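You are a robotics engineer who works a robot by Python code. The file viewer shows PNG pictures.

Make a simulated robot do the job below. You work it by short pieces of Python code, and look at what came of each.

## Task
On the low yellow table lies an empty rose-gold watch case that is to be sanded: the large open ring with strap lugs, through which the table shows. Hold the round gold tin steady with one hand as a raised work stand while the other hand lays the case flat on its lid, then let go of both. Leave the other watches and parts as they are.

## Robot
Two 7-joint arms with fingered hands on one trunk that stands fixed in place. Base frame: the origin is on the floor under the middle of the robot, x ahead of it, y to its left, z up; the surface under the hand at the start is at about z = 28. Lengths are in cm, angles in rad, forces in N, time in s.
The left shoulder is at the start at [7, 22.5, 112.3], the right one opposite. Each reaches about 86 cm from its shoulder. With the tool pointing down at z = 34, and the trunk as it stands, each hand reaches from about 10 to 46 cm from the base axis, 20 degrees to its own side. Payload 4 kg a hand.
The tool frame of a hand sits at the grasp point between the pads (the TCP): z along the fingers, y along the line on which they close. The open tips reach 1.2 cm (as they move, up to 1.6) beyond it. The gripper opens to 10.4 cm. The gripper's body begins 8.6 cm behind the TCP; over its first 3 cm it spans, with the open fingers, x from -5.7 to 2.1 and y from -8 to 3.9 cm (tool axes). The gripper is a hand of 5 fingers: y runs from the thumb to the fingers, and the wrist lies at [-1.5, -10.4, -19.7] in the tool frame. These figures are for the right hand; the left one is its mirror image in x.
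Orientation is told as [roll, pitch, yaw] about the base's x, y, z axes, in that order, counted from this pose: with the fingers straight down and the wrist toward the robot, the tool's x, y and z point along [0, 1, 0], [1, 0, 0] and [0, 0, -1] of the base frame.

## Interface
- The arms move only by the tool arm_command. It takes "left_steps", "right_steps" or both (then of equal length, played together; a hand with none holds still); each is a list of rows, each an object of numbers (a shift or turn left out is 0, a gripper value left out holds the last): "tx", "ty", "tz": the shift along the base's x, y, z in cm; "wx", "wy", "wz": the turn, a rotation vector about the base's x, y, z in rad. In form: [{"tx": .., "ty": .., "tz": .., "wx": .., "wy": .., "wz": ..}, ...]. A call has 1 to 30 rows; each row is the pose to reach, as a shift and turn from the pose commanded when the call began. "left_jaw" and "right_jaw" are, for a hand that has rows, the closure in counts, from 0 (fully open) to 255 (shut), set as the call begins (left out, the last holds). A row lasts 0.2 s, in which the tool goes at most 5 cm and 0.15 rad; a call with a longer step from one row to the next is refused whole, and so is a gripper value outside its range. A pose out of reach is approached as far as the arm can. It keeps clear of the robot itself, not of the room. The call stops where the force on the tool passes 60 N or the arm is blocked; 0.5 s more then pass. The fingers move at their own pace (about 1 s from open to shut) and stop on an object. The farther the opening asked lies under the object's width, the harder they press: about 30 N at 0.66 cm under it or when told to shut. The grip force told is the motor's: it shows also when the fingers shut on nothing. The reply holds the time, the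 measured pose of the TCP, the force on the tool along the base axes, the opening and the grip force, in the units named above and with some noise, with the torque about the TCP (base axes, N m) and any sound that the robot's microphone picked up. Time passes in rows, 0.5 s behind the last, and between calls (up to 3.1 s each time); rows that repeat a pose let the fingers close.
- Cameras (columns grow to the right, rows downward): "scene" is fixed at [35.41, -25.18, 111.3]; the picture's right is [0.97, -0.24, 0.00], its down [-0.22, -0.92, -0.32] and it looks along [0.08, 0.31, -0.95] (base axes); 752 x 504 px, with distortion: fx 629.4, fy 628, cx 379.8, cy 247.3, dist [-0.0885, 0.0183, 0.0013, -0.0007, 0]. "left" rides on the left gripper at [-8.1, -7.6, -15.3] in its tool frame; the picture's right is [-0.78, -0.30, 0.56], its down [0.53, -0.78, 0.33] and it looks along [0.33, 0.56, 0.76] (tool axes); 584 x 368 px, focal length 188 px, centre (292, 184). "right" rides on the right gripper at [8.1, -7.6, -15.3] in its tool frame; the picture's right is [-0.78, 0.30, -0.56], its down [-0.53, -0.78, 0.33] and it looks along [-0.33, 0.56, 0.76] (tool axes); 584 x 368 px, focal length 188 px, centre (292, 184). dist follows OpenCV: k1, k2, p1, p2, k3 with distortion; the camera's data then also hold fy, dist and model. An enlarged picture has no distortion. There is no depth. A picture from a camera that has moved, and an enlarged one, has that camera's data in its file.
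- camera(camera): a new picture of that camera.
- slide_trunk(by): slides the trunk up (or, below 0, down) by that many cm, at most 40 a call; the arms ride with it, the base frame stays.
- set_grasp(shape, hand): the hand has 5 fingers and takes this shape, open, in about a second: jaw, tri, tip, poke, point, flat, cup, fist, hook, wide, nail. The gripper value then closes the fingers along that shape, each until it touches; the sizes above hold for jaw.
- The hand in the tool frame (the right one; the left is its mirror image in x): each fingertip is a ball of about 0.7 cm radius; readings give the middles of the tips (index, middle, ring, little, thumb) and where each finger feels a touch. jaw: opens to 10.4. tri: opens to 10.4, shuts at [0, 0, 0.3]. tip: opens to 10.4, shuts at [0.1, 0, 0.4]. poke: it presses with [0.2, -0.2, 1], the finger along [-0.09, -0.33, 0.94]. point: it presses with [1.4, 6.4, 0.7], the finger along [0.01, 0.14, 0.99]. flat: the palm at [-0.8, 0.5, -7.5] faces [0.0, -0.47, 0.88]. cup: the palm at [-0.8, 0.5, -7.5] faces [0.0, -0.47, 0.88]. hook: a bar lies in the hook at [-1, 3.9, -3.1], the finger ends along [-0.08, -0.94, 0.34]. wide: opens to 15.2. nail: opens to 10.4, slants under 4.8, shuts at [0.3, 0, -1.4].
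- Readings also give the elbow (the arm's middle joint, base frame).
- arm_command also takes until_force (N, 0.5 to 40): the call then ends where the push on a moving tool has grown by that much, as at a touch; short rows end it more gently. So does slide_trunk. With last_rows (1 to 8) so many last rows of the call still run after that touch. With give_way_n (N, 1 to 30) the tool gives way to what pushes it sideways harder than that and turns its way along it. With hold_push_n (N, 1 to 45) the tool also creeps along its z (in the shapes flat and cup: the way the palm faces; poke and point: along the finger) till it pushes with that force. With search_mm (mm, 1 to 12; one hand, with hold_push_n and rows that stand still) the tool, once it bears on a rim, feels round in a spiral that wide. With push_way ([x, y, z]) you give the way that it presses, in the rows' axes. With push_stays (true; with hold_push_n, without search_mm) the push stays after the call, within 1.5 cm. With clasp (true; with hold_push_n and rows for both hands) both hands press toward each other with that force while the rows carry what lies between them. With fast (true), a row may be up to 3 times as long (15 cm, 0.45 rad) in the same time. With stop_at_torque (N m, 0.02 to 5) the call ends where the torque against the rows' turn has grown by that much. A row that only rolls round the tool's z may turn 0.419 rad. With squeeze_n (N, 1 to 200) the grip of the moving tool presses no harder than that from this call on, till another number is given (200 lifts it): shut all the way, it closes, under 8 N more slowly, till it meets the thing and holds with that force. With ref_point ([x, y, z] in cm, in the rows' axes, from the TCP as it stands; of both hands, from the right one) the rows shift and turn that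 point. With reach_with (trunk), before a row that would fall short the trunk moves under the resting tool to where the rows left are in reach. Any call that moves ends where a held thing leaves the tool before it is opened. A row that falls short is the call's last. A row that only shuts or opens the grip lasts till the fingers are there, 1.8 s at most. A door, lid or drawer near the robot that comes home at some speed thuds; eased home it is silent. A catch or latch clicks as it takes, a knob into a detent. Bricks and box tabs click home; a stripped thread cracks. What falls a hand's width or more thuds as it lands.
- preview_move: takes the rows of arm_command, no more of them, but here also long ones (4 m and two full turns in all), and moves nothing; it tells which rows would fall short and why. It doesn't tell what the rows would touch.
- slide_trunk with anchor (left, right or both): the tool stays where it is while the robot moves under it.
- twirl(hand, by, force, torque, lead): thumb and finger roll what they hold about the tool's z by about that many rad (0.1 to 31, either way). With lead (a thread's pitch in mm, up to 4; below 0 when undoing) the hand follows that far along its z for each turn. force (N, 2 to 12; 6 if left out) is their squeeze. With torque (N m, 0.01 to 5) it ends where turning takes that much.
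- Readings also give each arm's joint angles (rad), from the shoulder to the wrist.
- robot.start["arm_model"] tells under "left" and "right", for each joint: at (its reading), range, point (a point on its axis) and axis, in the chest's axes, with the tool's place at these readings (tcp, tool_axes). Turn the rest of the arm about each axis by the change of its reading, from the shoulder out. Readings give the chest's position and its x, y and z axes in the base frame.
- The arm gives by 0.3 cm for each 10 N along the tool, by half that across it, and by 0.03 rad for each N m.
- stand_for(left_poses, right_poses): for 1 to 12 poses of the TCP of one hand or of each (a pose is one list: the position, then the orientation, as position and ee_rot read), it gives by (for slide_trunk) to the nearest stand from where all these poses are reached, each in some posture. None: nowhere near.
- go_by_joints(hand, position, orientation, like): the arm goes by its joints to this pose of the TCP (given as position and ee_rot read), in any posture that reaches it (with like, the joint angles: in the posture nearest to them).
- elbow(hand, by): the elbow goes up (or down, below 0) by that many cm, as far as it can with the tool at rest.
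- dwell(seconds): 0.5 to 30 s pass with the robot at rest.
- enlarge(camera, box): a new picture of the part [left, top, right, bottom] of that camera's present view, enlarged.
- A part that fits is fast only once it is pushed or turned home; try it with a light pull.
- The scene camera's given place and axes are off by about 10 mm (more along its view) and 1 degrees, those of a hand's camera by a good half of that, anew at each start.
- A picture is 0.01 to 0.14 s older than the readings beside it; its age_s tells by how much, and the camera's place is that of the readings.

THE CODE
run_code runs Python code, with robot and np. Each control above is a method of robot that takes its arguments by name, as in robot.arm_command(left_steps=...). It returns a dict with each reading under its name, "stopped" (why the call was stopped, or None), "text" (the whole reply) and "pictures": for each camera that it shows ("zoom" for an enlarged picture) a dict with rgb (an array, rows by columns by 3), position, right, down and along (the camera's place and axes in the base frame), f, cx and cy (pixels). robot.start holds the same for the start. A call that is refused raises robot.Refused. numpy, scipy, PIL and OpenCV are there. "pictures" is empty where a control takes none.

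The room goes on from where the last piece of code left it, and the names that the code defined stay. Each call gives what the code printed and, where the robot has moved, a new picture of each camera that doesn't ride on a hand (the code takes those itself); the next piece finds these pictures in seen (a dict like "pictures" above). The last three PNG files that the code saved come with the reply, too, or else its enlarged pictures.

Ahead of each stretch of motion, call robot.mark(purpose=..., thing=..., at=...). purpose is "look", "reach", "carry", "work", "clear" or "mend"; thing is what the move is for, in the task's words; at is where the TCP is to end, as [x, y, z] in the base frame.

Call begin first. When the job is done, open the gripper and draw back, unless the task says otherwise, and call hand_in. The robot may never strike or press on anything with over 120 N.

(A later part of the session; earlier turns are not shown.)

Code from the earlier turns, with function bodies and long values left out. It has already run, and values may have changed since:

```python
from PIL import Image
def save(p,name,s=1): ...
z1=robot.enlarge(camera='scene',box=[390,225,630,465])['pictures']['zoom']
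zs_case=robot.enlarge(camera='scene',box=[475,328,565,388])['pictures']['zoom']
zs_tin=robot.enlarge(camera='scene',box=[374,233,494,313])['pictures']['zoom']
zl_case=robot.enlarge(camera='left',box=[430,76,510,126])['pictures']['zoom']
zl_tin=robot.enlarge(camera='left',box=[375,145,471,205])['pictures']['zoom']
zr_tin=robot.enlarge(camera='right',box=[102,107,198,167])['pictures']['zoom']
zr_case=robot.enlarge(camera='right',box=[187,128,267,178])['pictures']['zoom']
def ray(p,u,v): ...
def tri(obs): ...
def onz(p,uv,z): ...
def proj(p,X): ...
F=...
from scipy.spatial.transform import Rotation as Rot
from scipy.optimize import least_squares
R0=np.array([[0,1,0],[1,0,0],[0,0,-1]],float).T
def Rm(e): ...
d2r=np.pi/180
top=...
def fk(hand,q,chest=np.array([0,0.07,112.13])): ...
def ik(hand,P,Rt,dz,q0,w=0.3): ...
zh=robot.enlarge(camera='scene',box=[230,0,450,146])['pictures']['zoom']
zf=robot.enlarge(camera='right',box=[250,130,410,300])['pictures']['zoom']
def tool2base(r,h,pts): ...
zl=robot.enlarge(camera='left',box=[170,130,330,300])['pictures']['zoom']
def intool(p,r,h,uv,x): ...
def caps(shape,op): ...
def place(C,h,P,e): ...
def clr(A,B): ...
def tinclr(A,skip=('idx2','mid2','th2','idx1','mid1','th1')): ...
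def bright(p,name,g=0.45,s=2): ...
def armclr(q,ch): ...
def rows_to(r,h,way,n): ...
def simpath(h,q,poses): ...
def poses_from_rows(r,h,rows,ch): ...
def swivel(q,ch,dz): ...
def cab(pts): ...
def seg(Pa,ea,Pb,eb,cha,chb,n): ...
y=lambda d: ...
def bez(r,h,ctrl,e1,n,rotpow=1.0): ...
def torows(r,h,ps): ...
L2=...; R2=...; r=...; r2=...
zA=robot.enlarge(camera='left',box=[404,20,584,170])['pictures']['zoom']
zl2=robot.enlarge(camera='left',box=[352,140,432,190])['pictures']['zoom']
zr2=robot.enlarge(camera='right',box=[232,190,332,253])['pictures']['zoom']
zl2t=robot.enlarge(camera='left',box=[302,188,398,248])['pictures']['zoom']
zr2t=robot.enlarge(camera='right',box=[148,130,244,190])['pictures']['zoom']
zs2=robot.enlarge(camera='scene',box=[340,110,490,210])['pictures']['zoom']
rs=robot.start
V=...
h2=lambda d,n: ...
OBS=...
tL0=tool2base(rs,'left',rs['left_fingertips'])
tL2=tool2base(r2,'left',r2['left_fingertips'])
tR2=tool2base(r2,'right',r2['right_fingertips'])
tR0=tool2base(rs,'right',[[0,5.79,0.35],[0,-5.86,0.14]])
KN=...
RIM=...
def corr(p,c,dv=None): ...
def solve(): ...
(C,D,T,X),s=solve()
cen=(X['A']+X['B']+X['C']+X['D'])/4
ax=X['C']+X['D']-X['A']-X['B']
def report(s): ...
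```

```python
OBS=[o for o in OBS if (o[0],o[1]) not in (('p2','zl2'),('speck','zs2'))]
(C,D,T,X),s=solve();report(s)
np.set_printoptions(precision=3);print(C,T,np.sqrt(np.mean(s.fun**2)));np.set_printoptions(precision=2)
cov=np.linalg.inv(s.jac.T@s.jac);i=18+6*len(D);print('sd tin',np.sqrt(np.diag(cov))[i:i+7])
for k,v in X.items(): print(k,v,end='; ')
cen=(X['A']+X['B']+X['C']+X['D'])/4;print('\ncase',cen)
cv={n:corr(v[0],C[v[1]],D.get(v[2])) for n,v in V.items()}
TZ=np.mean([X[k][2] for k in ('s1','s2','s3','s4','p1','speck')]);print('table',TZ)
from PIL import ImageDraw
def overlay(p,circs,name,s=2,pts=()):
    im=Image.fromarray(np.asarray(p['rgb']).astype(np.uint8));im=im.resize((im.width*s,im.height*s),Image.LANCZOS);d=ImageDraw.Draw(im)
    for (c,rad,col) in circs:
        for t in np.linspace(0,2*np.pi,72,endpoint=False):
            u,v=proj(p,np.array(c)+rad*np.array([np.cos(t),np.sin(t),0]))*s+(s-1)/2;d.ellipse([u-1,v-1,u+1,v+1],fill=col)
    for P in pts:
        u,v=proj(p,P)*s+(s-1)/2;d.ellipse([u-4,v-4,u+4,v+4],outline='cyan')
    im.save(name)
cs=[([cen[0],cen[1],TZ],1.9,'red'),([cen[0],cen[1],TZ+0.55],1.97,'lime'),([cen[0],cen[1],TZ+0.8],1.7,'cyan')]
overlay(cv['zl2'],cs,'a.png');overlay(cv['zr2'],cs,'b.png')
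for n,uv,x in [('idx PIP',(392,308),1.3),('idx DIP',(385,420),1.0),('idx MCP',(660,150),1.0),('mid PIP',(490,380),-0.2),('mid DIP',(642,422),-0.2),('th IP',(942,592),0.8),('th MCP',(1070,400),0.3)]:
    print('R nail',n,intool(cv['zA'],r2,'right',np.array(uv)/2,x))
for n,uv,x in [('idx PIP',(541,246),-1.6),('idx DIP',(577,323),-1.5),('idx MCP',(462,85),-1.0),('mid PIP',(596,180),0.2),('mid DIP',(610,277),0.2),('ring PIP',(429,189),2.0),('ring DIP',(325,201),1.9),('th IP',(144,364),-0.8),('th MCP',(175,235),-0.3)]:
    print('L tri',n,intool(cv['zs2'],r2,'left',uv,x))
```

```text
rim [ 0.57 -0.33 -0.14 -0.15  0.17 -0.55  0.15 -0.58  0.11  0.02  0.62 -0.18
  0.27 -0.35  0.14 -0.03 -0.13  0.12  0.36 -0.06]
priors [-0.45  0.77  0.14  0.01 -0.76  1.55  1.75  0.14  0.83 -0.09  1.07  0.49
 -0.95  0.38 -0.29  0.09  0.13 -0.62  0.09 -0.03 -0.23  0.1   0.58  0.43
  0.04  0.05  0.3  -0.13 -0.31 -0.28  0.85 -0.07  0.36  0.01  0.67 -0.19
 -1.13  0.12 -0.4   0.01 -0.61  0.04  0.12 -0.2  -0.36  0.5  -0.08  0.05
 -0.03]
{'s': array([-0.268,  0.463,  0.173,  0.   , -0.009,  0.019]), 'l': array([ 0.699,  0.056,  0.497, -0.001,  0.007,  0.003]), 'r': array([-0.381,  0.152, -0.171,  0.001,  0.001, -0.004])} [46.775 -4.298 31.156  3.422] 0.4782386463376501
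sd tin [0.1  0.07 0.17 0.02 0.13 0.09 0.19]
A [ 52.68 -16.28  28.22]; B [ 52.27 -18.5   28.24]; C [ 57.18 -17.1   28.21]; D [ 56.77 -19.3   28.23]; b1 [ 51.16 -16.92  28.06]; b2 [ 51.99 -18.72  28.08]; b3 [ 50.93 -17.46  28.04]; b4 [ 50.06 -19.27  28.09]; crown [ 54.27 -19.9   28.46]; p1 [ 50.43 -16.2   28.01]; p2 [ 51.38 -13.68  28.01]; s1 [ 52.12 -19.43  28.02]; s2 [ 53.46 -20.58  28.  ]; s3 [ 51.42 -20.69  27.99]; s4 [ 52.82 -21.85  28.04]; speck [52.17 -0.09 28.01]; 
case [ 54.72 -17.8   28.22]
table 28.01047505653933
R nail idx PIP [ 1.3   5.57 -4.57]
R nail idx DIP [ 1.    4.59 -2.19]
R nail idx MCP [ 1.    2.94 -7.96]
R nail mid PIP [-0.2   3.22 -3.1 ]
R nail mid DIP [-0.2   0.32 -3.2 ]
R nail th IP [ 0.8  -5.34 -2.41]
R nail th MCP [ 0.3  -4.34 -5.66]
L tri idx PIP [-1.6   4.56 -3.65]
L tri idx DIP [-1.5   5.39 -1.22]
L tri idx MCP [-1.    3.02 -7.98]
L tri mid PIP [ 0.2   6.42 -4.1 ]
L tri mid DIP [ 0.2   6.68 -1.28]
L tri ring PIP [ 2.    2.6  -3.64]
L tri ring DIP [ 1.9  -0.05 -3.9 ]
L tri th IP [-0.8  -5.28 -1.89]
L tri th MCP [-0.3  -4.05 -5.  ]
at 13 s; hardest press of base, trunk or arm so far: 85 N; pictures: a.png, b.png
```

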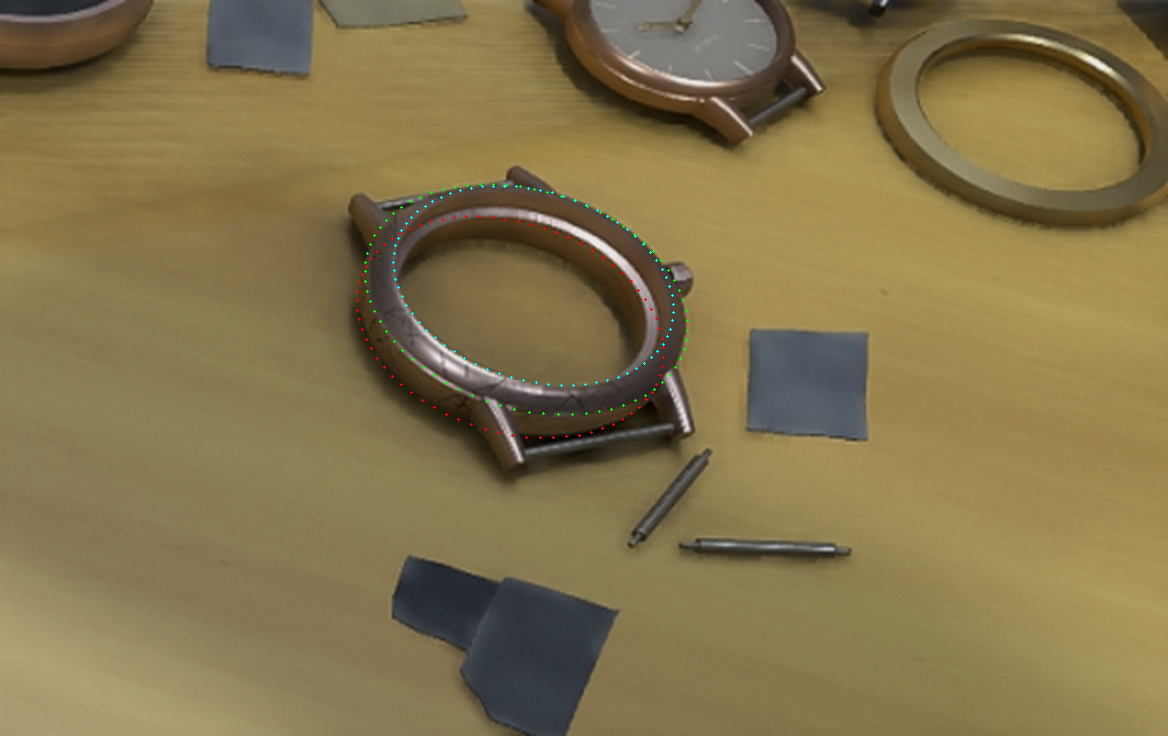

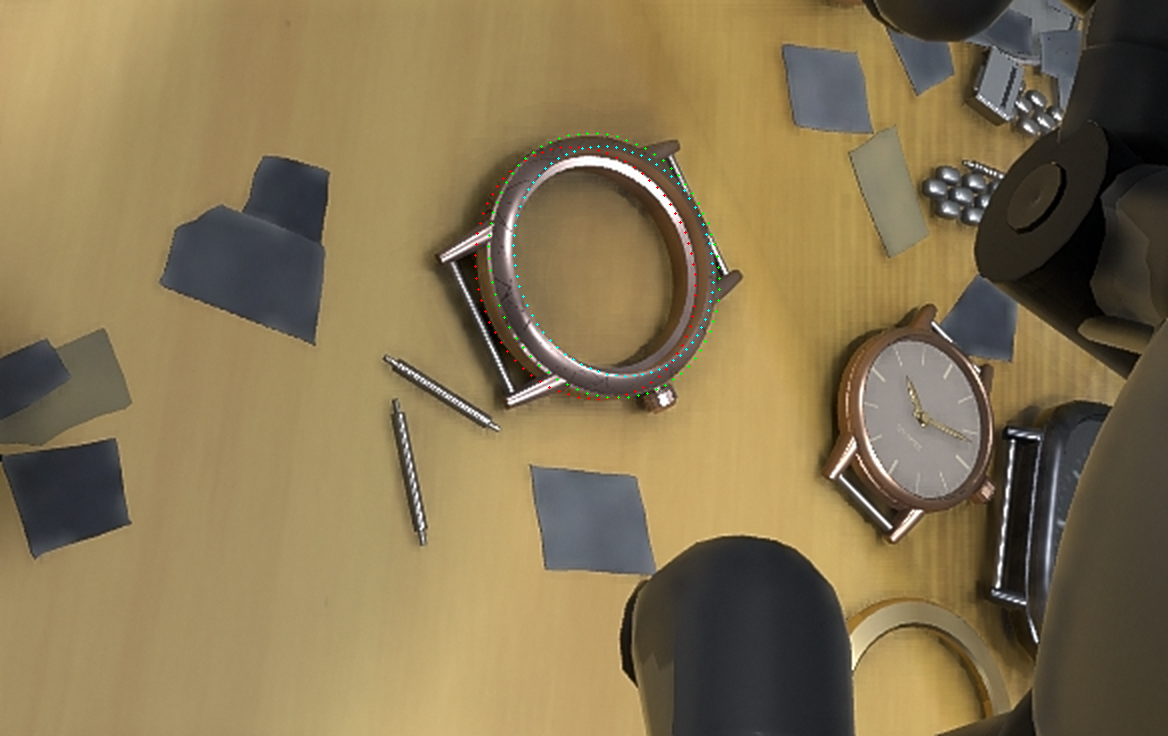

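```python
TIN=T[:2].copy();TH=T[2]-TZ;CASE=cen[:2].copy()
def caps2(shape,op):
    h=op/2+0.7;k=(h-2.7)/3.1;Cc=[]
    def chain(n,ps,rs):
        for i in range(len(ps)-1): Cc.append((n+str(i),np.array(ps[i],float),np.array(ps[i+1],float),rs[i]))
    ix=0.8 if shape=='tri' else 0
    if shape=='nail': chain('idx',[(0.9,3,-7.95),(0.6,5.4,-4.3),(0.3,4.4,-2.1),(0.1,h,-1.3)],[.85,.8,.72])
    else: chain('idx',[(0.9,3,-7.95),(0.45+ix/2,4.1+0.6*k,-3.6),(ix+0.2,h+0.8-1.1*k,-1.15),(ix,h,0.35)],[.85,.8,.72])
    if shape!='tri': chain('mid',[(-1,3.4,-7.7),(-0.95,3.4,-3.0),(-0.9,0.5,-3.0),(-0.9,-0.4,-4.5)],[.85,.85,.72])
    else: chain('mid',[(-1,3.4,-7.7),(-1,5.2+1.3*k,-3.7),(-0.9,h+1.4-0.6*k,-1.2),(-0.9,h,0.4)],[.85,.8,.72])
    chain('ring',[(-2.8,3.1,-7.9),(-2.7,2.7,-3.6),(-2.6,0,-3.8),(-2.5,-0.7,-5.4)],[.85,.85,.72])
    chain('lit',[(-4.5,2.4,-8.3),(-4.2,2.0,-4.5),(-3.9,0,-4.5),(-3.6,-0.8,-6)],[.8,.8,.7])
    if shape=='nail': chain('th',[(0.5,-2.4,-9.2),(0.3,-4.3,-5.6),(0.1,-5.3,-2.3),(0.1,-h,-1.37)],[1.6,.9,.8])
    else: chain('th',[(0.5,-2.4,-9.2),(0.3,-3.2-0.8*k,-5.1),(0,-h-0.7+1.3*k,-1.8),(0,-h,0.2)],[1.6,.9,.8])
    for x in (0.8,-1.7,-4.1): chain('palm',[(x,2.2,-8.5),(x*0.8-0.3,-5,-12.5)],[1.6])
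    chain('wr',[(-1.5,-6,-13.8),(-1.5,-10.4,-19.7)],[4.3])
    chain('cam',[(8.9,-8.2,-16.2),(8.1,-7.6,-15.3)],[2.0]);chain('brk',[(8.6,-8,-16.2),(0,-8,-17)],[0.9])
    return Cc
for a,off,hz in ((50,0.8,1.9),(55,0.8,1.9),(58,0.8,2.0)):
    A=place(caps2('tri',6.85),'left',np.r_[TIN+[0,off],TZ+hz],[-a*d2r,0,0]);print(a,off,hz,tinclr(A))
    for sh,zz in (('nail',-0.6),('tip',1.05)):
        print('   ',sh,[(yr,)+tuple(map(str,min((clr(A,place(caps2(sh,4.6),'right',np.r_[TIN+[0,-0.2],TZ+TH+zz+dz],[0,0,yr*d2r])) for dz in (0,2)),key=lambda t:t[0]))) for yr in (45,55,65,75,85)])
ch=np.array(r['chest position']);q1=np.array(r['right_joint angles'])
for dz in (0,-1,-1.5,-2):
    qq=swivel(q1,ch,dz);ps=bez(r,'right',[[53,-16,38],[54.7,-17.8,36.5]],y(52),5,1.5)
    qs=simpath('right',qq.copy(),[(P,Q,ch) for P,Q in ps]);print(dz,fk('right',qq,ch)[2][3],[float(armclr(x,ch)) for x in qs],fk('right',qs[-1],ch)[2][3],qs[-1])
```

```text
50 0.8 1.9 (np.float64(1.0), 'ring1', np.float64(0.2), 'mid2')
    nail [(45, '-0.8', 'idx0', 'idx0'), (55, '-0.6', 'idx0', 'idx0'), (65, '-0.4', 'palm0', 'idx0'), (75, '-0.2', 'palm0', 'idx0'), (85, '0.0', 'palm0', 'idx0')]
    tip [(45, '0.3', 'idx0', 'idx1'), (55, '0.6', 'idx0', 'idx1'), (65, '0.7', 'palm0', 'idx0'), (75, '0.8', 'palm0', 'idx0'), (85, '1.1', 'palm0', 'idx0')]
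55 0.8 1.9 (np.float64(1.0), 'ring1', np.float64(0.2), 'mid2')
    nail [(45, '-0.5', 'idx0', 'idx1'), (55, '-0.3', 'idx0', 'idx0'), (65, '0.0', 'palm0', 'idx0'), (75, '0.2', 'palm0', 'idx0'), (85, '0.6', 'idx0', 'ring0')]
    tip [(45, '0.5', 'idx0', 'idx1'), (55, '0.7', 'idx0', 'idx1'), (65, '1.1', 'idx0', 'idx1'), (75, '1.3', 'palm0', 'idx0'), (85, '1.5', 'th0', 'idx1')]
58 0.8 2.0 (np.float64(1.0), 'ring1', np.float64(0.0), 'lit0')
    nail [(45, '-0.4', 'idx0', 'idx1'), (55, '-0.1', 'idx0', 'idx1'), (65, '0.2', 'palm0', 'idx0'), (75, '0.4', 'palm0', 'idx0'), (85, '0.7', 'idx0', 'ring0')]
    tip [(45, '0.6', 'idx0', 'idx1'), (55, '0.8', 'idx0', 'idx1'), (65, '1.2', 'idx0', 'idx1'), (75, '1.6', 'palm0', 'idx0'), (85, '1.6', 'th0', 'idx1')]
0 [  9.94 -31.46  65.8 ] [13.3, 12.6, 11.8, 11.7, 12.3] [ 21.59 -31.3   69.25] [ 0.43  0.3  -0.51  0.89  1.09 -0.77 -1.07]
-1 [  8.92 -27.22  64.8 ] [16.8, 16.0, 15.2, 14.5, 14.4] [ 20.9  -29.01  68.29] [ 0.39  0.22 -0.3   0.89  0.95 -0.86 -1.14]
-1.5 [  8.62 -22.45  64.43] [20.2, 19.5, 18.6, 17.7, 17.0] [ 20.57 -26.4   67.67] [ 0.37  0.13 -0.09  0.89  0.8  -0.93 -1.22]
-2 [  8.58 -22.45  64.43] [20.2, 19.5, 18.6, 17.7, 17.0] [ 20.57 -26.41  67.67] [ 0.37  0.13 -0.09  0.89  0.8  -0.93 -1.22]
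at 13 s; hardest press of base, trunk or arm so far: 85 N; pictures: none, as the robot has not moved
```

```python
cL2=corr(L2,C['l'],D['l2']);cR2=corr(R2,C['r'],D['r2']);cz1=corr(z1,C['s'])
rimS=[(472,40),(480,110),(520,180),(580,228),(660,253)];rimR=[(558,215),(558,250),(575,295),(620,345)]
for z in (33,34,35,36):
    Ps=np.array([onz(cz1,uv,z)[:2] for uv in rimS]);sc=least_squares(lambda c:np.linalg.norm(Ps-c[:2],axis=1)-c[2],[72,-5,12]).x
    Pr=np.array([onz(cR2,np.array(uv)/2,z)[:2] for uv in rimR]);print(z,sc,np.linalg.norm(Pr-sc[:2],axis=1)-sc[2],'case centre to rim',np.linalg.norm(CASE-sc[:2])-sc[2])
EL=[-55*d2r,0,-5*d2r];lean=np.array([np.sin(5*d2r),np.cos(5*d2r)]);PLg=np.r_[TIN+0.8*lean,TZ+1.95]
qlike=np.array([0.39,0.2,-0.25,0.89,0.92,-0.87,-1.16])
for d in (-3,-4,-5):
    c2=ch+[0,0,d]
    a=simpath('right',qlike.copy(),seg([54.7,-17.8,36.5+d],y(52),[54.7,-17.8,29],y(52),c2,c2,4))[-1]
    b=simpath('left',np.array(r['left_joint angles']),seg(np.array(r['left_position'])+[0,0,d],r['left_ee_rot'],PLg,EL,c2,c2,8))[-1]
    print(d,a,armclr(a,c2),b,fk('left',b,c2)[2][3])
for t in np.linspace(0,1,6):
    x=q1+(qlike-q1)*t;p_,_,J=fk('right',x,ch);print(armclr(x,ch),J[3],p_)
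```

```text
33 [ 73.79 -10.26  11.51] [1.91 2.47 2.68 2.09] case centre to rim 8.992711207287773
34 [ 73.3  -10.46  11.36] [2.38 3.05 3.31 2.68] case centre to rim 8.606650783821163
35 [ 72.8  -10.66  11.22] [2.87 3.63 3.94 3.27] case centre to rim 8.220590397578144
36 [ 72.3  -10.85  11.07] [3.39 4.23 4.57 3.88] case centre to rim 7.834530051540552
-3 [ 0.49  0.13 -0.22  0.55  1.03 -0.75 -1.41] 17.6 [ 0.61  0.08 -1.98  0.46  1.04  0.57  1.35] [25.02 23.25 66.87]
-4 [ 0.46  0.15 -0.23  0.64  0.99 -0.78 -1.34] 16.9 [ 0.63  0.14 -1.92  0.6   1.07  0.52  1.26] [25.55 25.3  66.36]
-5 [ 0.43  0.17 -0.24  0.72  0.97 -0.81 -1.28] 16.2 [ 0.64  0.19 -1.88  0.7   1.09  0.47  1.18] [25.79 26.93 65.74]
13.8 [  9.94 -31.46  65.8 ] [ 47.7  -16.98  40.65]
13.6 [ 12.17 -30.87  65.94] [ 49.2  -17.62  39.27]
13.6 [ 14.4  -30.27  66.25] [ 50.69 -18.04  38.22]
13.8 [ 16.6  -29.68  66.72] [ 52.18 -18.23  37.47]
14.2 [ 18.77 -29.08  67.37] [ 53.68 -18.18  37.01]
15.0 [ 20.9  -28.48  68.17] [ 55.18 -17.91  36.84]
at 13 s; hardest press of base, trunk or arm so far: 85 N; pictures: none, as the robot has not moved
```

```python
robot.mark(purpose='reach',thing='rose-gold watch case',at=[54.7,-17.8,32.7])
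r=robot.set_grasp(shape='tip',hand='right');print(r['right_fingertips'],r['right_elbow'])
r=robot.go_by_joints(hand='right',position=[54.7,-17.8,37.2],orientation=[0,0,52*d2r],like=[float(v) for v in qlike])
c=armclr(r['right_joint angles'],np.array(r['chest position']));print(r['stopped'],r['right_position'],r['right_elbow'],c)
if r['stopped'] is None and c>13:
    r=robot.slide_trunk(by=-4.5)
print(r['text']);r3=r
zr3=robot.enlarge(camera='right',box=[222,150,382,350])['pictures']['zoom'];save(zr3,'a.png',2)
L3=robot.camera(camera='left')['pictures']['left'];save(L3,'b.png',2)
```

```text
[[0.03, 5.83, 0.21], [-0.93, -0.5, -4.67], [-2.57, -0.63, -5.45], [-3.54, -0.74, -6.11], [0.08, -5.94, 0.19]] [10.22, -31.22, 65.97]
None [54.66, -17.76, 37.14] [20.39, -29.46, 68.02] 14.3
time_s: 17.0
left_position: [46.1, 5.38, 34.67]
left_ee_rot: [-0.575, 0.006, -0.057]
left_force: [0.5, 0.6, -0.1]
left_torque: [0.02, 0.01, 0.06]
left_opening: 10.19
left_grip_force: 0.1
left_shape: tri
left_fingertips: [[-0.79, 5.78, 0.32], [0.93, 5.92, 0.4], [2.53, -0.71, -5.53], [3.61, -0.77, -6.11], [0.0, -5.99, 0.2]]
left_joint angles: [0.133, 0.389, -0.749, 1.377, 0.524, -0.407, 0.665]
left_elbow: [12.61, 33.99, 62.52]
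right_position: [54.59, -17.72, 32.83]
right_ee_rot: [0.0, -0.003, 0.907]
right_force: [-0.5, 0.5, -1.0]
right_torque: [0.0, 0.0, 0.0]
right_opening: 9.74
right_grip_force: 0.1
right_shape: tip
right_fingertips: [[0.03, 5.83, 0.21], [-0.93, -0.5, -4.67], [-2.57, -0.63, -5.45], [-3.54, -0.74, -6.11], [0.01, -5.83, 0.28]]
right_joint angles: [0.368, 0.209, -0.26, 0.941, 0.904, -0.89, -1.122]
right_elbow: [20.23, -28.94, 63.66]
trunk travel left (down, up): [-42.5, 51.5]
chest position: [0.1, 0.12, 93.05]
chest axes: [[1.0, 0.0, 0.0001], [0.0, 1.0, 0.0], [-0.0001, 0.0, 1.0]]
hardest press of base, trunk or arm so far: 85 N
stops so far: 2
at 18 s; hardest press of base, trunk or arm so far: 85 N; pictures: scene, a.png, b.png
```

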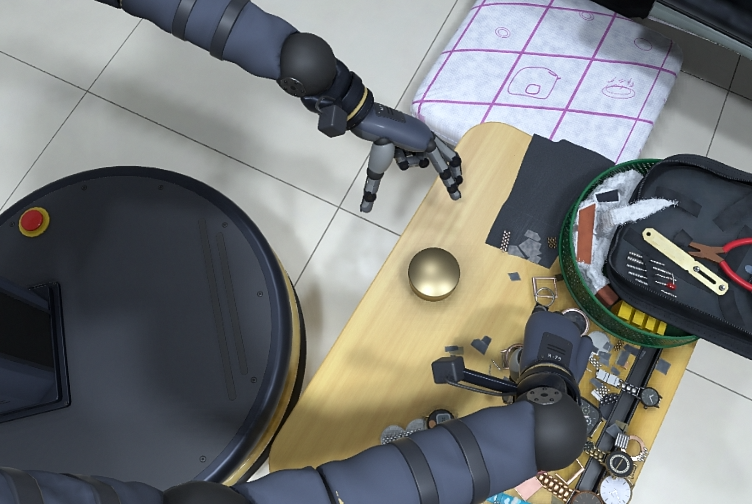

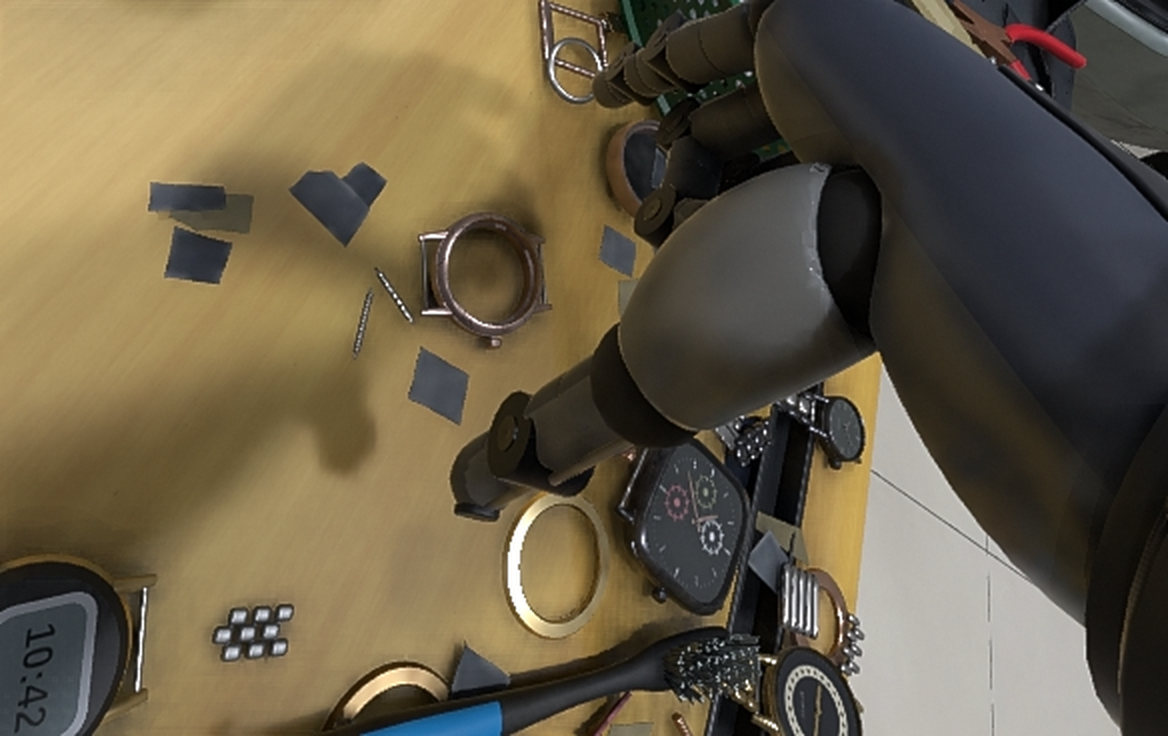

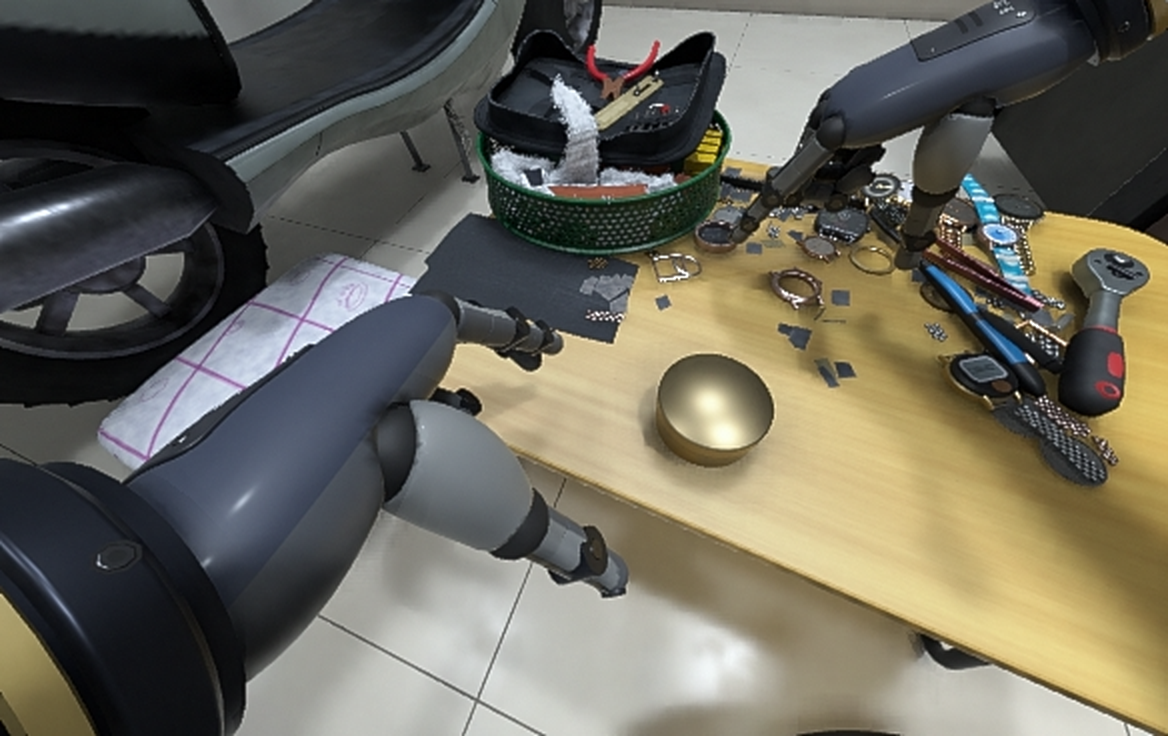

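```python
zr3c=robot.enlarge(camera='right',box=[250,192,350,255])['pictures']['zoom']
zl3=robot.enlarge(camera='left',box=[355,90,475,166])['pictures']['zoom']
zl3t=robot.enlarge(camera='left',box=[305,172,410,238])['pictures']['zoom']
cs=[([CASE[0],CASE[1],TZ+0.58],1.93,'lime')]
overlay(corr(zr3c,C['r']),cs,'a.png',pts=[X[k] for k in X])
overlay(corr(zl3,C['l']),cs,'b.png',pts=[X[k] for k in X]+list(tool2base(r,'right',r['right_fingertips'])[[0,4]]))
overlay(corr(zl3t,C['l']),[([TIN[0],TIN[1],TZ+TH],T[3],'lime'),([TIN[0],TIN[1],TZ],T[3]-0.05,'red')],'c.png')
```

```text
at 20 s; hardest press of base, trunk or arm so far: 85 N; pictures: a.png, b.png, c.png
```

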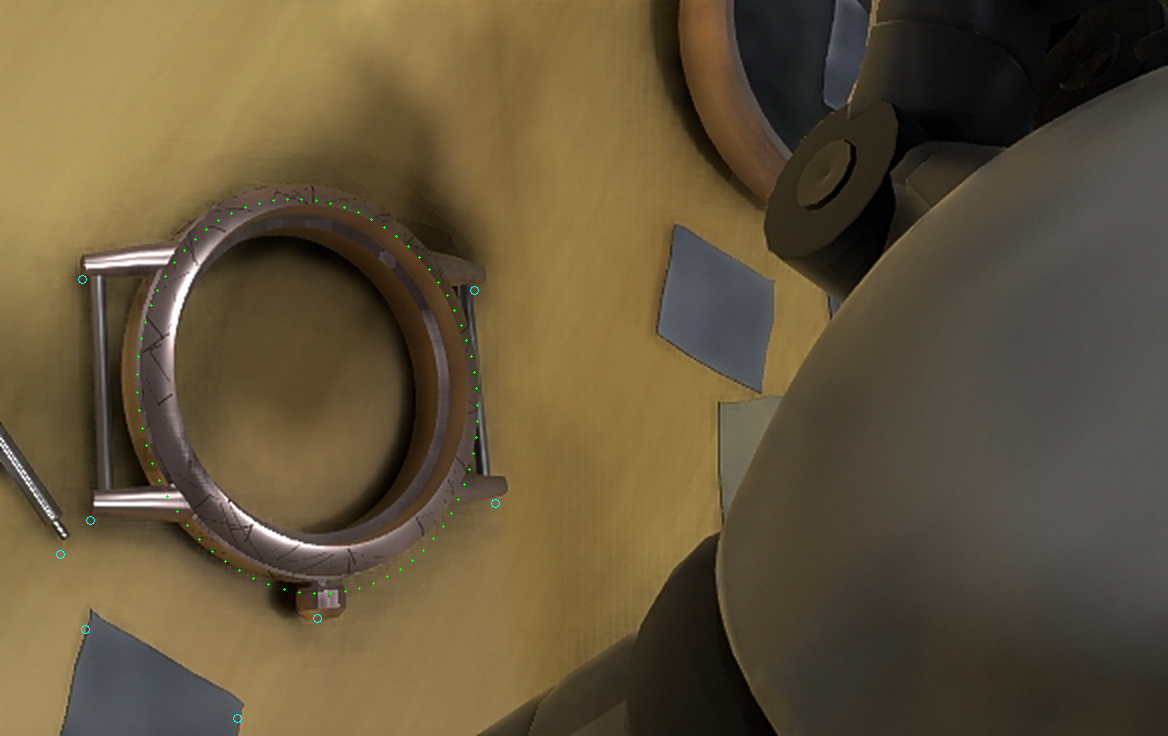

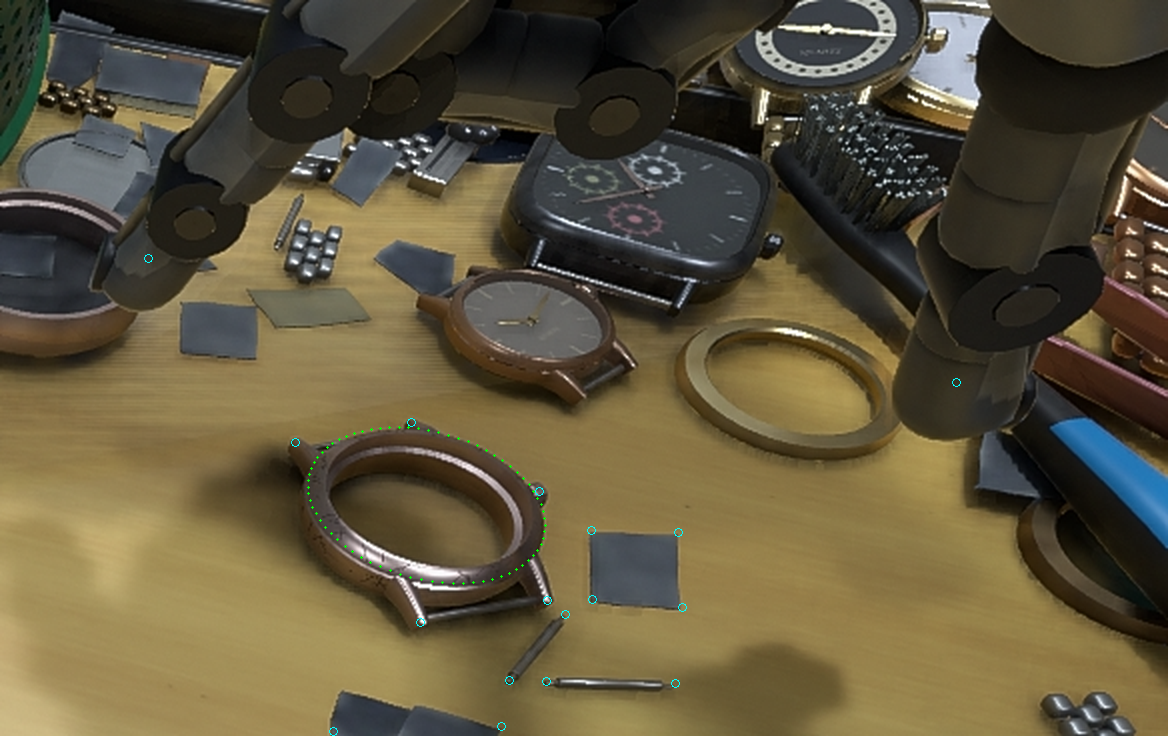

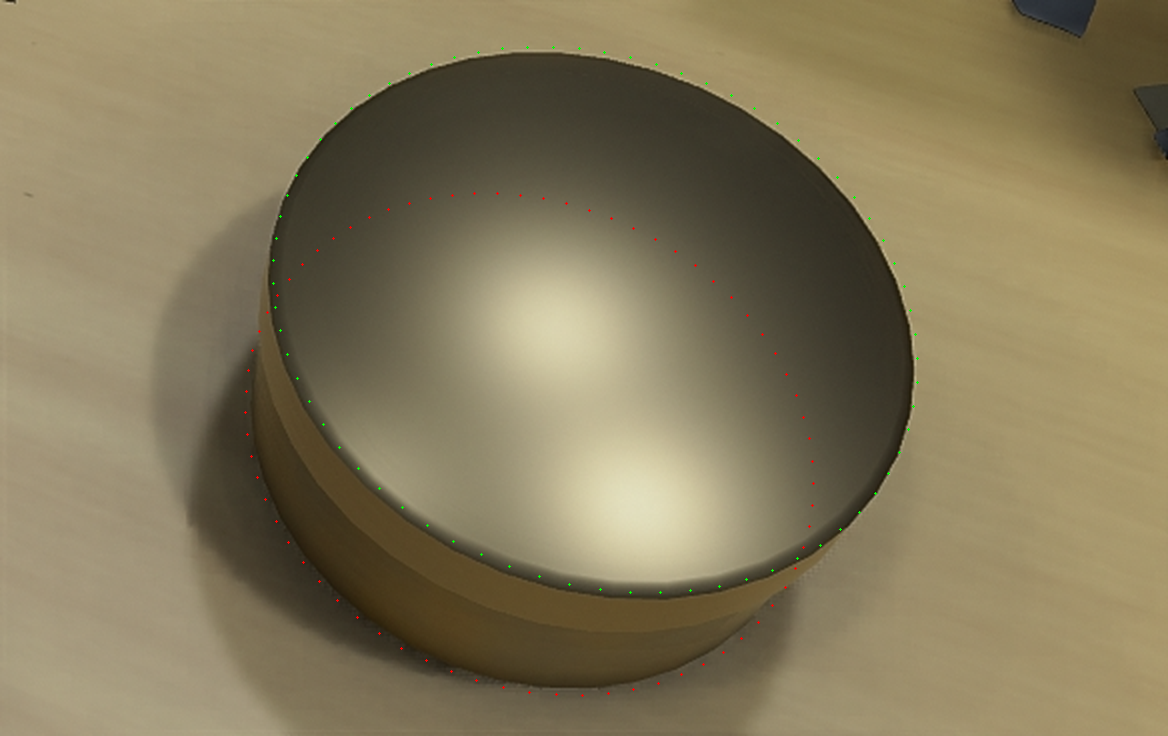

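```python
V.update({'zr3':(zr3,'r','r3'),'zr3c':(zr3c,'r','r3'),'zl3':(zl3,'l','l3'),'zl3t':(zl3t,'l','l3')})
OBS+=h2(dict(A=(86,264),B=(97,502),C=(481,272),D=(503,485),crown=(321,602),s1=(91,609),s2=(243,705),b2=(66,537)),'zr3c')
OBS+=h2(dict(s3=(409,396),s4=(460,423),b1=(376,268),b3=(372,290),b4=(355,357),p1=(346,246),p2=(362,162)),'zr3')
OBS+=h2(dict(A=(419,622),B=(545,600),C=(295,446),D=(411,426),crown=(538,493),s1=(591,602),s2=(590,532),s3=(680,609),s4=(677,535),b1=(509,682),b2=(564,616),b3=(546,683),b4=(674,686),p1=(501,729)),'zl3')
OBS+=h2(dict(speck=(28,195)),'zl3t')
tR3=tool2base(r3,'right',r3['right_fingertips'])
KN+=[(tR3[0],'zl3',(73.5,133)),(tR3[4],'zl3',(479.5,191)),(tR3[0],'zr3',(307,44)),(tR3[4],'zr3',(240.5,240))]
RIM+=[('zl3t',(u/2,v/2)) for u,v in [(268,272),(540,52),(914,372),(655,598)]]
(C,D,T,X),s=solve();report(s)
cen=(X['A']+X['B']+X['C']+X['D'])/4;TZ=np.mean([X[k][2] for k in ('s1','s2','s3','s4','p1','speck')]);TIN=T[:2].copy();TH=T[2]-TZ;CASE=cen[:2].copy()
print('case',cen,'tin',T,'table',TZ,C,D['r3'])
print(s.fun[2*len(OBS):2*len(OBS)+2*len(KN)].reshape(-1,2)*0.12)
PLg=np.r_[TIN+0.8*lean,TZ+2.05]
pL=bez(r,'left',[[47,1.5,32.5],PLg],EL,7,0.75)
print(robot.preview_move(left_steps=torows(r,'left',pL))['text'])
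for P,Q in pL:
    A=place(caps2('tri',10.3),'left',P,Rot.from_matrix(Q@R0.T).as_euler('xyz'));print(P,tinclr(A,skip=()))
```

```text
('b3', 'zr3', (186.0, 145.0)) [-0.34 -1.55]
rim [ 0.38 -0.44 -0.2  -0.16  0.08 -0.32  0.2  -0.85  0.22  0.22  0.42 -0.22
  0.01 -0.16  0.35 -0.1  -0.24  0.17  0.4   0.05  0.37 -0.46 -0.08  0.2 ]
priors [-0.39  1.01  0.25  0.2  -0.79  1.44  1.85  0.1   0.74  0.02  0.66  0.52
 -0.99  0.49 -0.28  0.43  0.05 -0.54  0.07  0.2  -0.17 -0.2   0.49  0.31
 -0.13  0.19  0.19 -0.12 -0.24 -0.22  0.2  -0.39  0.05  0.34 -0.05  0.05
  0.61 -0.15  0.84  0.16  0.63 -0.24 -0.9  -0.3  -0.3   0.56 -0.46 -0.03
  0.04  0.59 -0.41 -0.63 -0.1   0.13  0.07 -0.44 -0.38  0.58  0.05 -0.01
  0.12]
case [ 54.73 -17.7   28.31] tin [46.79 -4.24 31.21  3.42] table 28.086876274358602 {'s': array([-0.23,  0.61,  0.3 ,  0.  , -0.01,  0.02]), 'l': array([0.74, 0.04, 0.44, 0.  , 0.  , 0.  ]), 'r': array([-0.4 ,  0.2 , -0.17,  0.  ,  0.  , -0.  ])} [ 0.    0.04 -0.02 -0.   -0.    0.  ]
[[-0.08  0.01]
 [-0.14  0.02]
 [-0.    0.12]
 [ 0.03 -0.02]
 [ 0.07 -0.  ]
 [-0.09 -0.11]
 [-0.19  0.12]
 [ 0.19  0.03]
 [ 0.13  0.09]
 [ 0.36 -0.12]
 [-0.08  0.19]
 [ 0.03 -0.05]
 [-0.01  0.06]
 [ 0.03 -0.04]
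 [ 0.1  -0.09]]
every row is in reach
left fingertips at the last pose, as now bent (base frame): [[52.5, -4.7, 30.5], [52.7, -3.8, 29.1], [46.6, 2.5, 31.2], [46.6, 3.6, 30.6], [40.8, -3.2, 30.0]]
[46.34  4.25 34.05] (np.float64(5.5), 'idx2', np.float64(4.3), 'mid2')
[46.53  3.08 33.41] (np.float64(4.6), 'idx2', np.float64(3.7), 'mid2')
[46.68  1.86 32.77] (np.float64(3.6), 'idx2', np.float64(3.0), 'mid2')
[46.79  0.6  32.13] (np.float64(2.8), 'idx2', np.float64(2.4), 'mid2')
[46.85 -0.71 31.47] (np.float64(2.1), 'idx2', np.float64(1.7), 'mid2')
[46.88 -2.05 30.81] (np.float64(1.7), 'idx2', np.float64(1.0), 'mid2')
[46.86 -3.44 30.14] (np.float64(1.0), 'ring1', np.float64(0.4), 'mid2')
at 22 s; hardest press of base, trunk or arm so far: 85 N; pictures: scene
```

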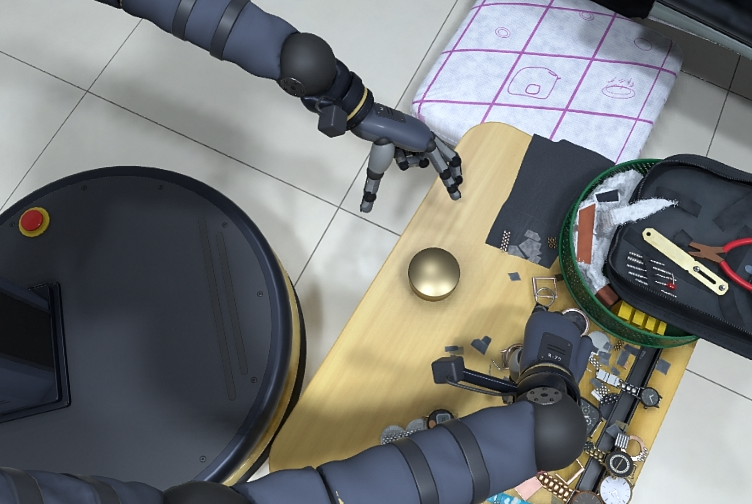

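```python
PLg=np.r_[TIN+0.7*lean,TZ+2.05]
pL=bez(r,'left',[[47,0.5,32.0],PLg],EL,8,0.75)
pR=bez(r,'right',[[CASE[0],CASE[1],31.8],[CASE[0],CASE[1],30.2]],y(52),8)
robot.mark(purpose='reach',thing='round gold tin (left hand), rose-gold watch case (right hand)',at=[float(v) for v in PLg])
r=robot.arm_command(left_steps=torows(r,'left',pL),right_steps=torows(r,'right',pR),right_jaw=132)
print(r['text']);r4=r
print('R tips',tool2base(r,'right',r['right_fingertips']));print('L tips',tool2base(r,'left',r['left_fingertips']))
zr4=robot.enlarge(camera='right',box=[232,175,372,290])['pictures']['zoom']
zl4=robot.enlarge(camera='left',box=[220,120,440,320])['pictures']['zoom']
overlay(corr(zr4,C['r']),[([CASE[0],CASE[1],TZ+0.58],1.93,'lime')],'a.png',pts=list(tool2base(r,'right',r['right_fingertips'])[[0,4]]))
overlay(corr(zl4,C['l']),[([TIN[0],TIN[1],TZ+TH],T[3],'lime')],'b.png',pts=list(tool2base(r,'left',r['left_fingertips'])[[0,1,4]]))
L4=robot.camera(camera='left')['pictures']['left'];bright(L4,'c.png',0.7)
```

```text
time_s: 24.1
left_position: [46.78, -3.61, 30.01]
left_ee_rot: [-0.961, 0.002, -0.085]
left_force: [-0.1, 0.5, 0.0]
left_torque: [0.01, -0.02, 0.03]
left_opening: 10.19
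left_grip_force: 0.1
left_shape: tri
left_fingertips: [[-0.79, 5.78, 0.32], [0.93, 5.92, 0.4], [2.53, -0.71, -5.53], [3.61, -0.77, -6.11], [0.0, -5.99, 0.2]]
left_joint angles: [0.613, 0.173, -1.847, 0.658, 1.03, 0.478, 1.222]
left_elbow: [25.45, 26.25, 65.97]
right_position: [54.85, -17.7, 30.2]
right_ee_rot: [-0.003, 0.005, 0.908]
right_force: [0.1, -0.3, 0.3]
right_torque: [-0.02, -0.01, 0.02]
right_opening: 4.89
right_grip_force: 0.0
right_shape: tip
right_fingertips: [[0.11, 3.22, 0.42], [-0.93, -0.5, -4.67], [-2.57, -0.63, -5.45], [-3.63, -0.78, -6.12], [0.04, -3.34, 0.35]]
right_joint angles: [0.419, 0.175, -0.255, 0.771, 0.944, -0.822, -1.232]
right_elbow: [22.17, -27.76, 64.09]
left joints allow a turn about the tool's z of: [0.175, -0.349]
right joints allow a turn about the tool's z of: [0.873, -0.349]
trunk travel left (down, up): [-42.5, 51.5]
chest position: [0.12, 0.13, 93.05]
chest axes: [[1.0, 0.0, -0.0001], [0.0, 1.0, -0.0001], [0.0001, 0.0001, 1.0]]
hardest press of base, trunk or arm so far: 85 N
stops so far: 2
R tips [[ 56.74 -15.1   29.76]
 [ 55.28 -18.64  34.88]
 [ 56.49 -19.75  35.66]
 [ 57.24 -20.51  36.33]
 [ 52.76 -20.31  29.87]]
L tips [[52.48 -4.81 30.46]
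 [52.69 -3.91 29.01]
 [46.58  2.41 31.1 ]
 [46.61  3.51 30.55]
 [40.8  -3.26 29.91]]
at 24 s; hardest press of base, trunk or arm so far: 85 N; pictures: scene, a.png, b.png, c.png
```

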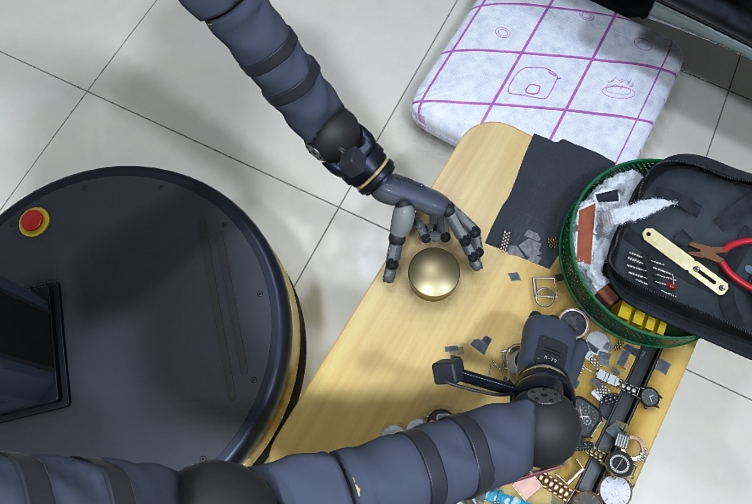

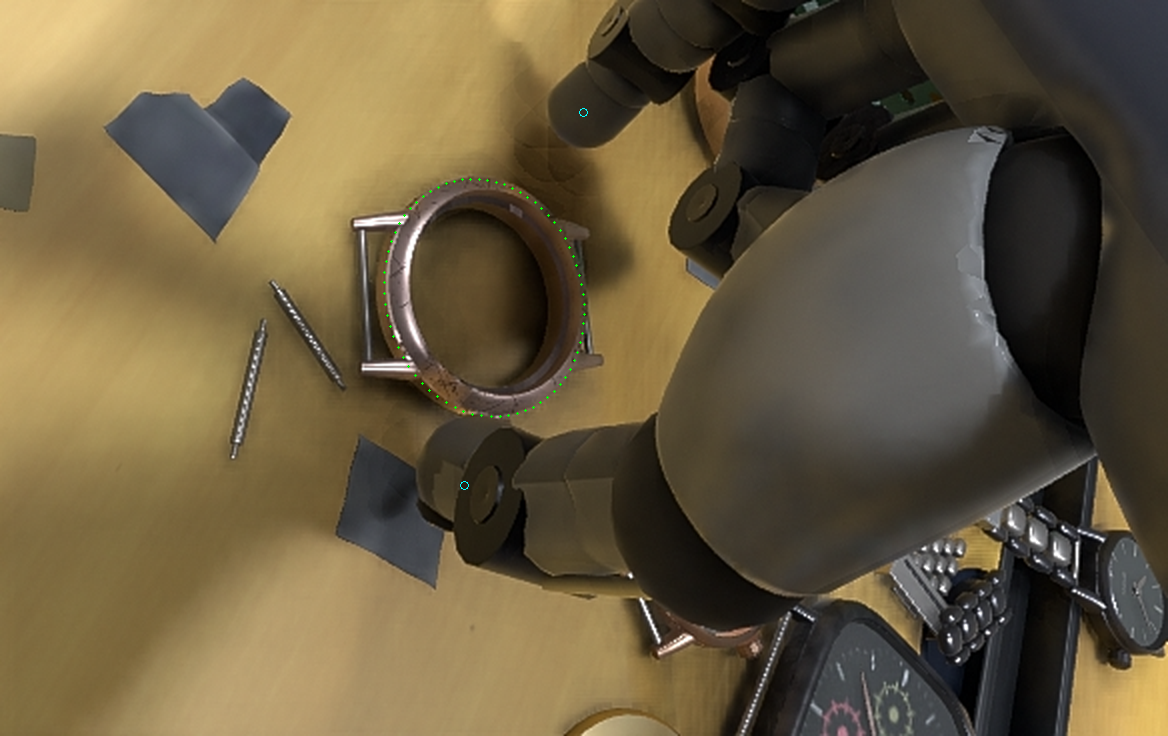

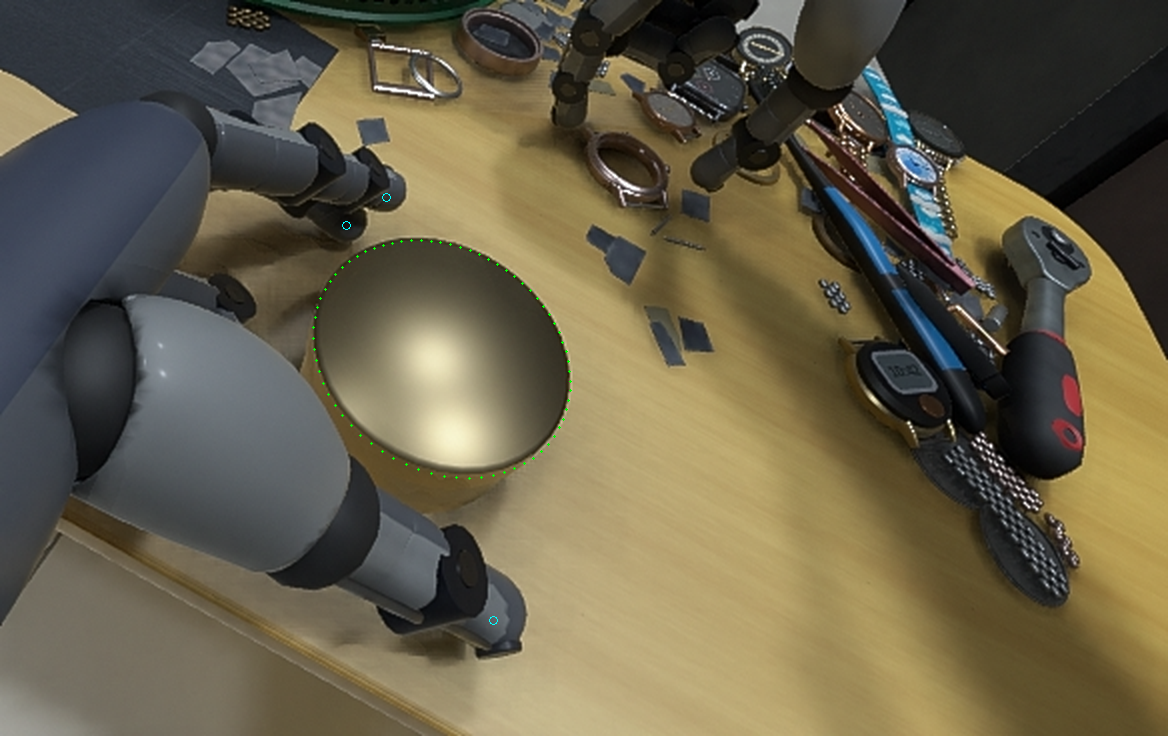

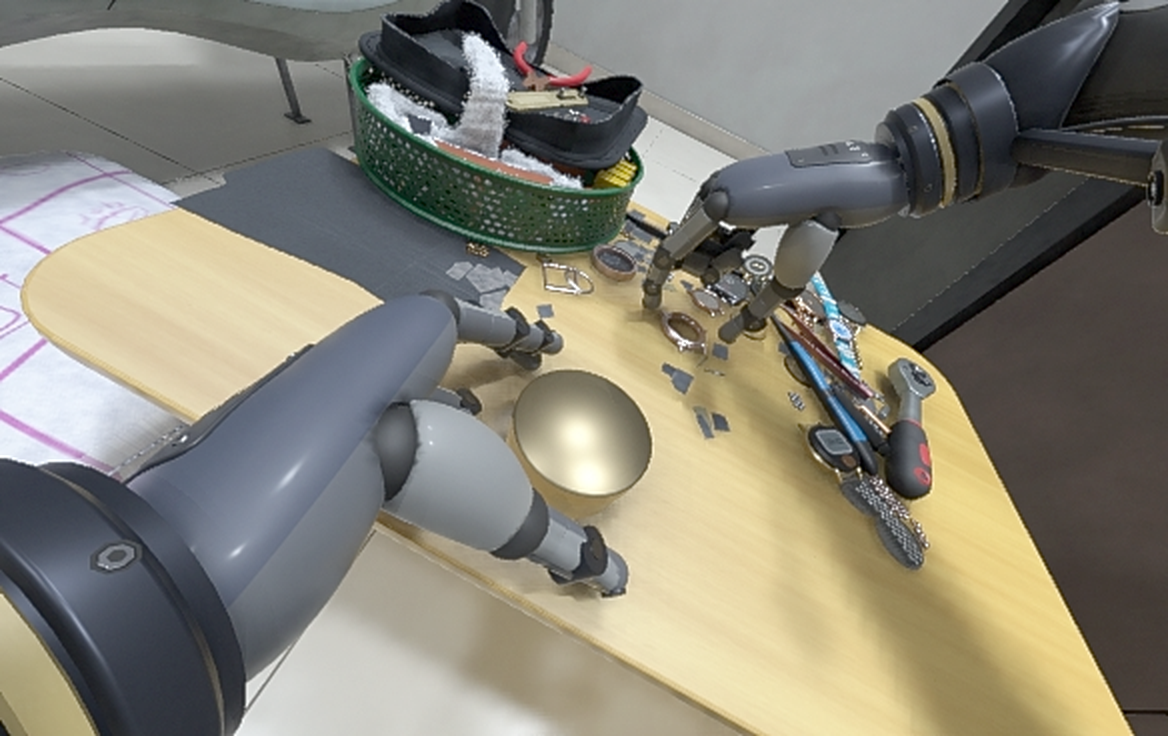

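```python
robot.mark(purpose='reach',thing='round gold tin',at=[46.9,-3.6,30.1])
r=robot.arm_command(left_steps=[dict(tx=0.1,tz=0.08)]*4,left_jaw=255,squeeze_n=8)
print(r['text']);print('L tips',tool2base(r,'left',r['left_fingertips']))
zl5=robot.enlarge(camera='left',box=[220,120,440,320])['pictures']['zoom']
overlay(corr(zl5,C['l']),[([TIN[0],TIN[1],TZ+TH],T[3],'lime')],'a.png',pts=list(tool2base(r,'left',r['left_fingertips'])[[0,1,4]]))
zs5=robot.enlarge(camera='scene',box=[360,200,510,310])['pictures']['zoom']
overlay(corr(zs5,C['s']),[([TIN[0],TIN[1],TZ+TH],T[3],'lime')],'b.png',s=1)
```

```text
time_s: 25.3
left_position: [46.89, -3.62, 30.15]
left_ee_rot: [-0.961, 0.003, -0.081]
left_force: [0.4, -0.1, 0.6]
left_mean force: [-0.1, 0.03, 0.21]
left_torque: [0.02, 0.01, -0.02]
left_opening: 6.78
left_grip_force: 0.2
left_shape: tri
left_fingertips: [[-0.89, 4.03, 0.39], [0.93, 4.21, 0.45], [2.53, -0.71, -5.53], [3.61, -0.77, -6.11], [0.01, -4.17, 0.3]]
left_touch: [[-0.85, 3.39, 0.4], -, -, -, [-0.3, -3.61, 0.1]]
left_joint angles: [0.614, 0.175, -1.841, 0.663, 1.031, 0.473, 1.216]
left_elbow: [25.45, 26.25, 65.97]
right_position: [54.83, -17.75, 30.18]
right_ee_rot: [-0.003, 0.004, 0.909]
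right_force: [0.1, 0.5, -0.4]
right_mean force: [0.21, 0.23, -0.13]
right_torque: [0.0, -0.01, 0.01]
right_opening: 4.89
right_grip_force: 0.0
right_shape: tip
right_fingertips: [[0.11, 3.22, 0.42], [-0.93, -0.5, -4.67], [-2.57, -0.63, -5.45], [-3.63, -0.78, -6.12], [0.04, -3.34, 0.35]]
right_joint angles: [0.419, 0.175, -0.257, 0.771, 0.944, -0.822, -1.232]
right_elbow: [22.17, -27.76, 64.09]
left joints allow a turn about the tool's z of: [0.175, -0.349]
trunk travel left (down, up): [-42.5, 51.5]
chest position: [0.12, 0.12, 93.05]
chest axes: [[1.0, 0.0, -0.0002], [0.0, 1.0, 0.0], [0.0002, 0.0, 1.0]]
hardest press of base, trunk or arm so far: 85 N
stops so far: 2
L tips [[50.84 -4.77 30.64]
 [51.1  -3.8  29.12]
 [46.67  2.4  31.25]
 [46.7   3.5  30.69]
 [42.71 -3.52 29.98]]
at 25 s; hardest press of base, trunk or arm so far: 85 N; pictures: scene, a.png, b.png
```

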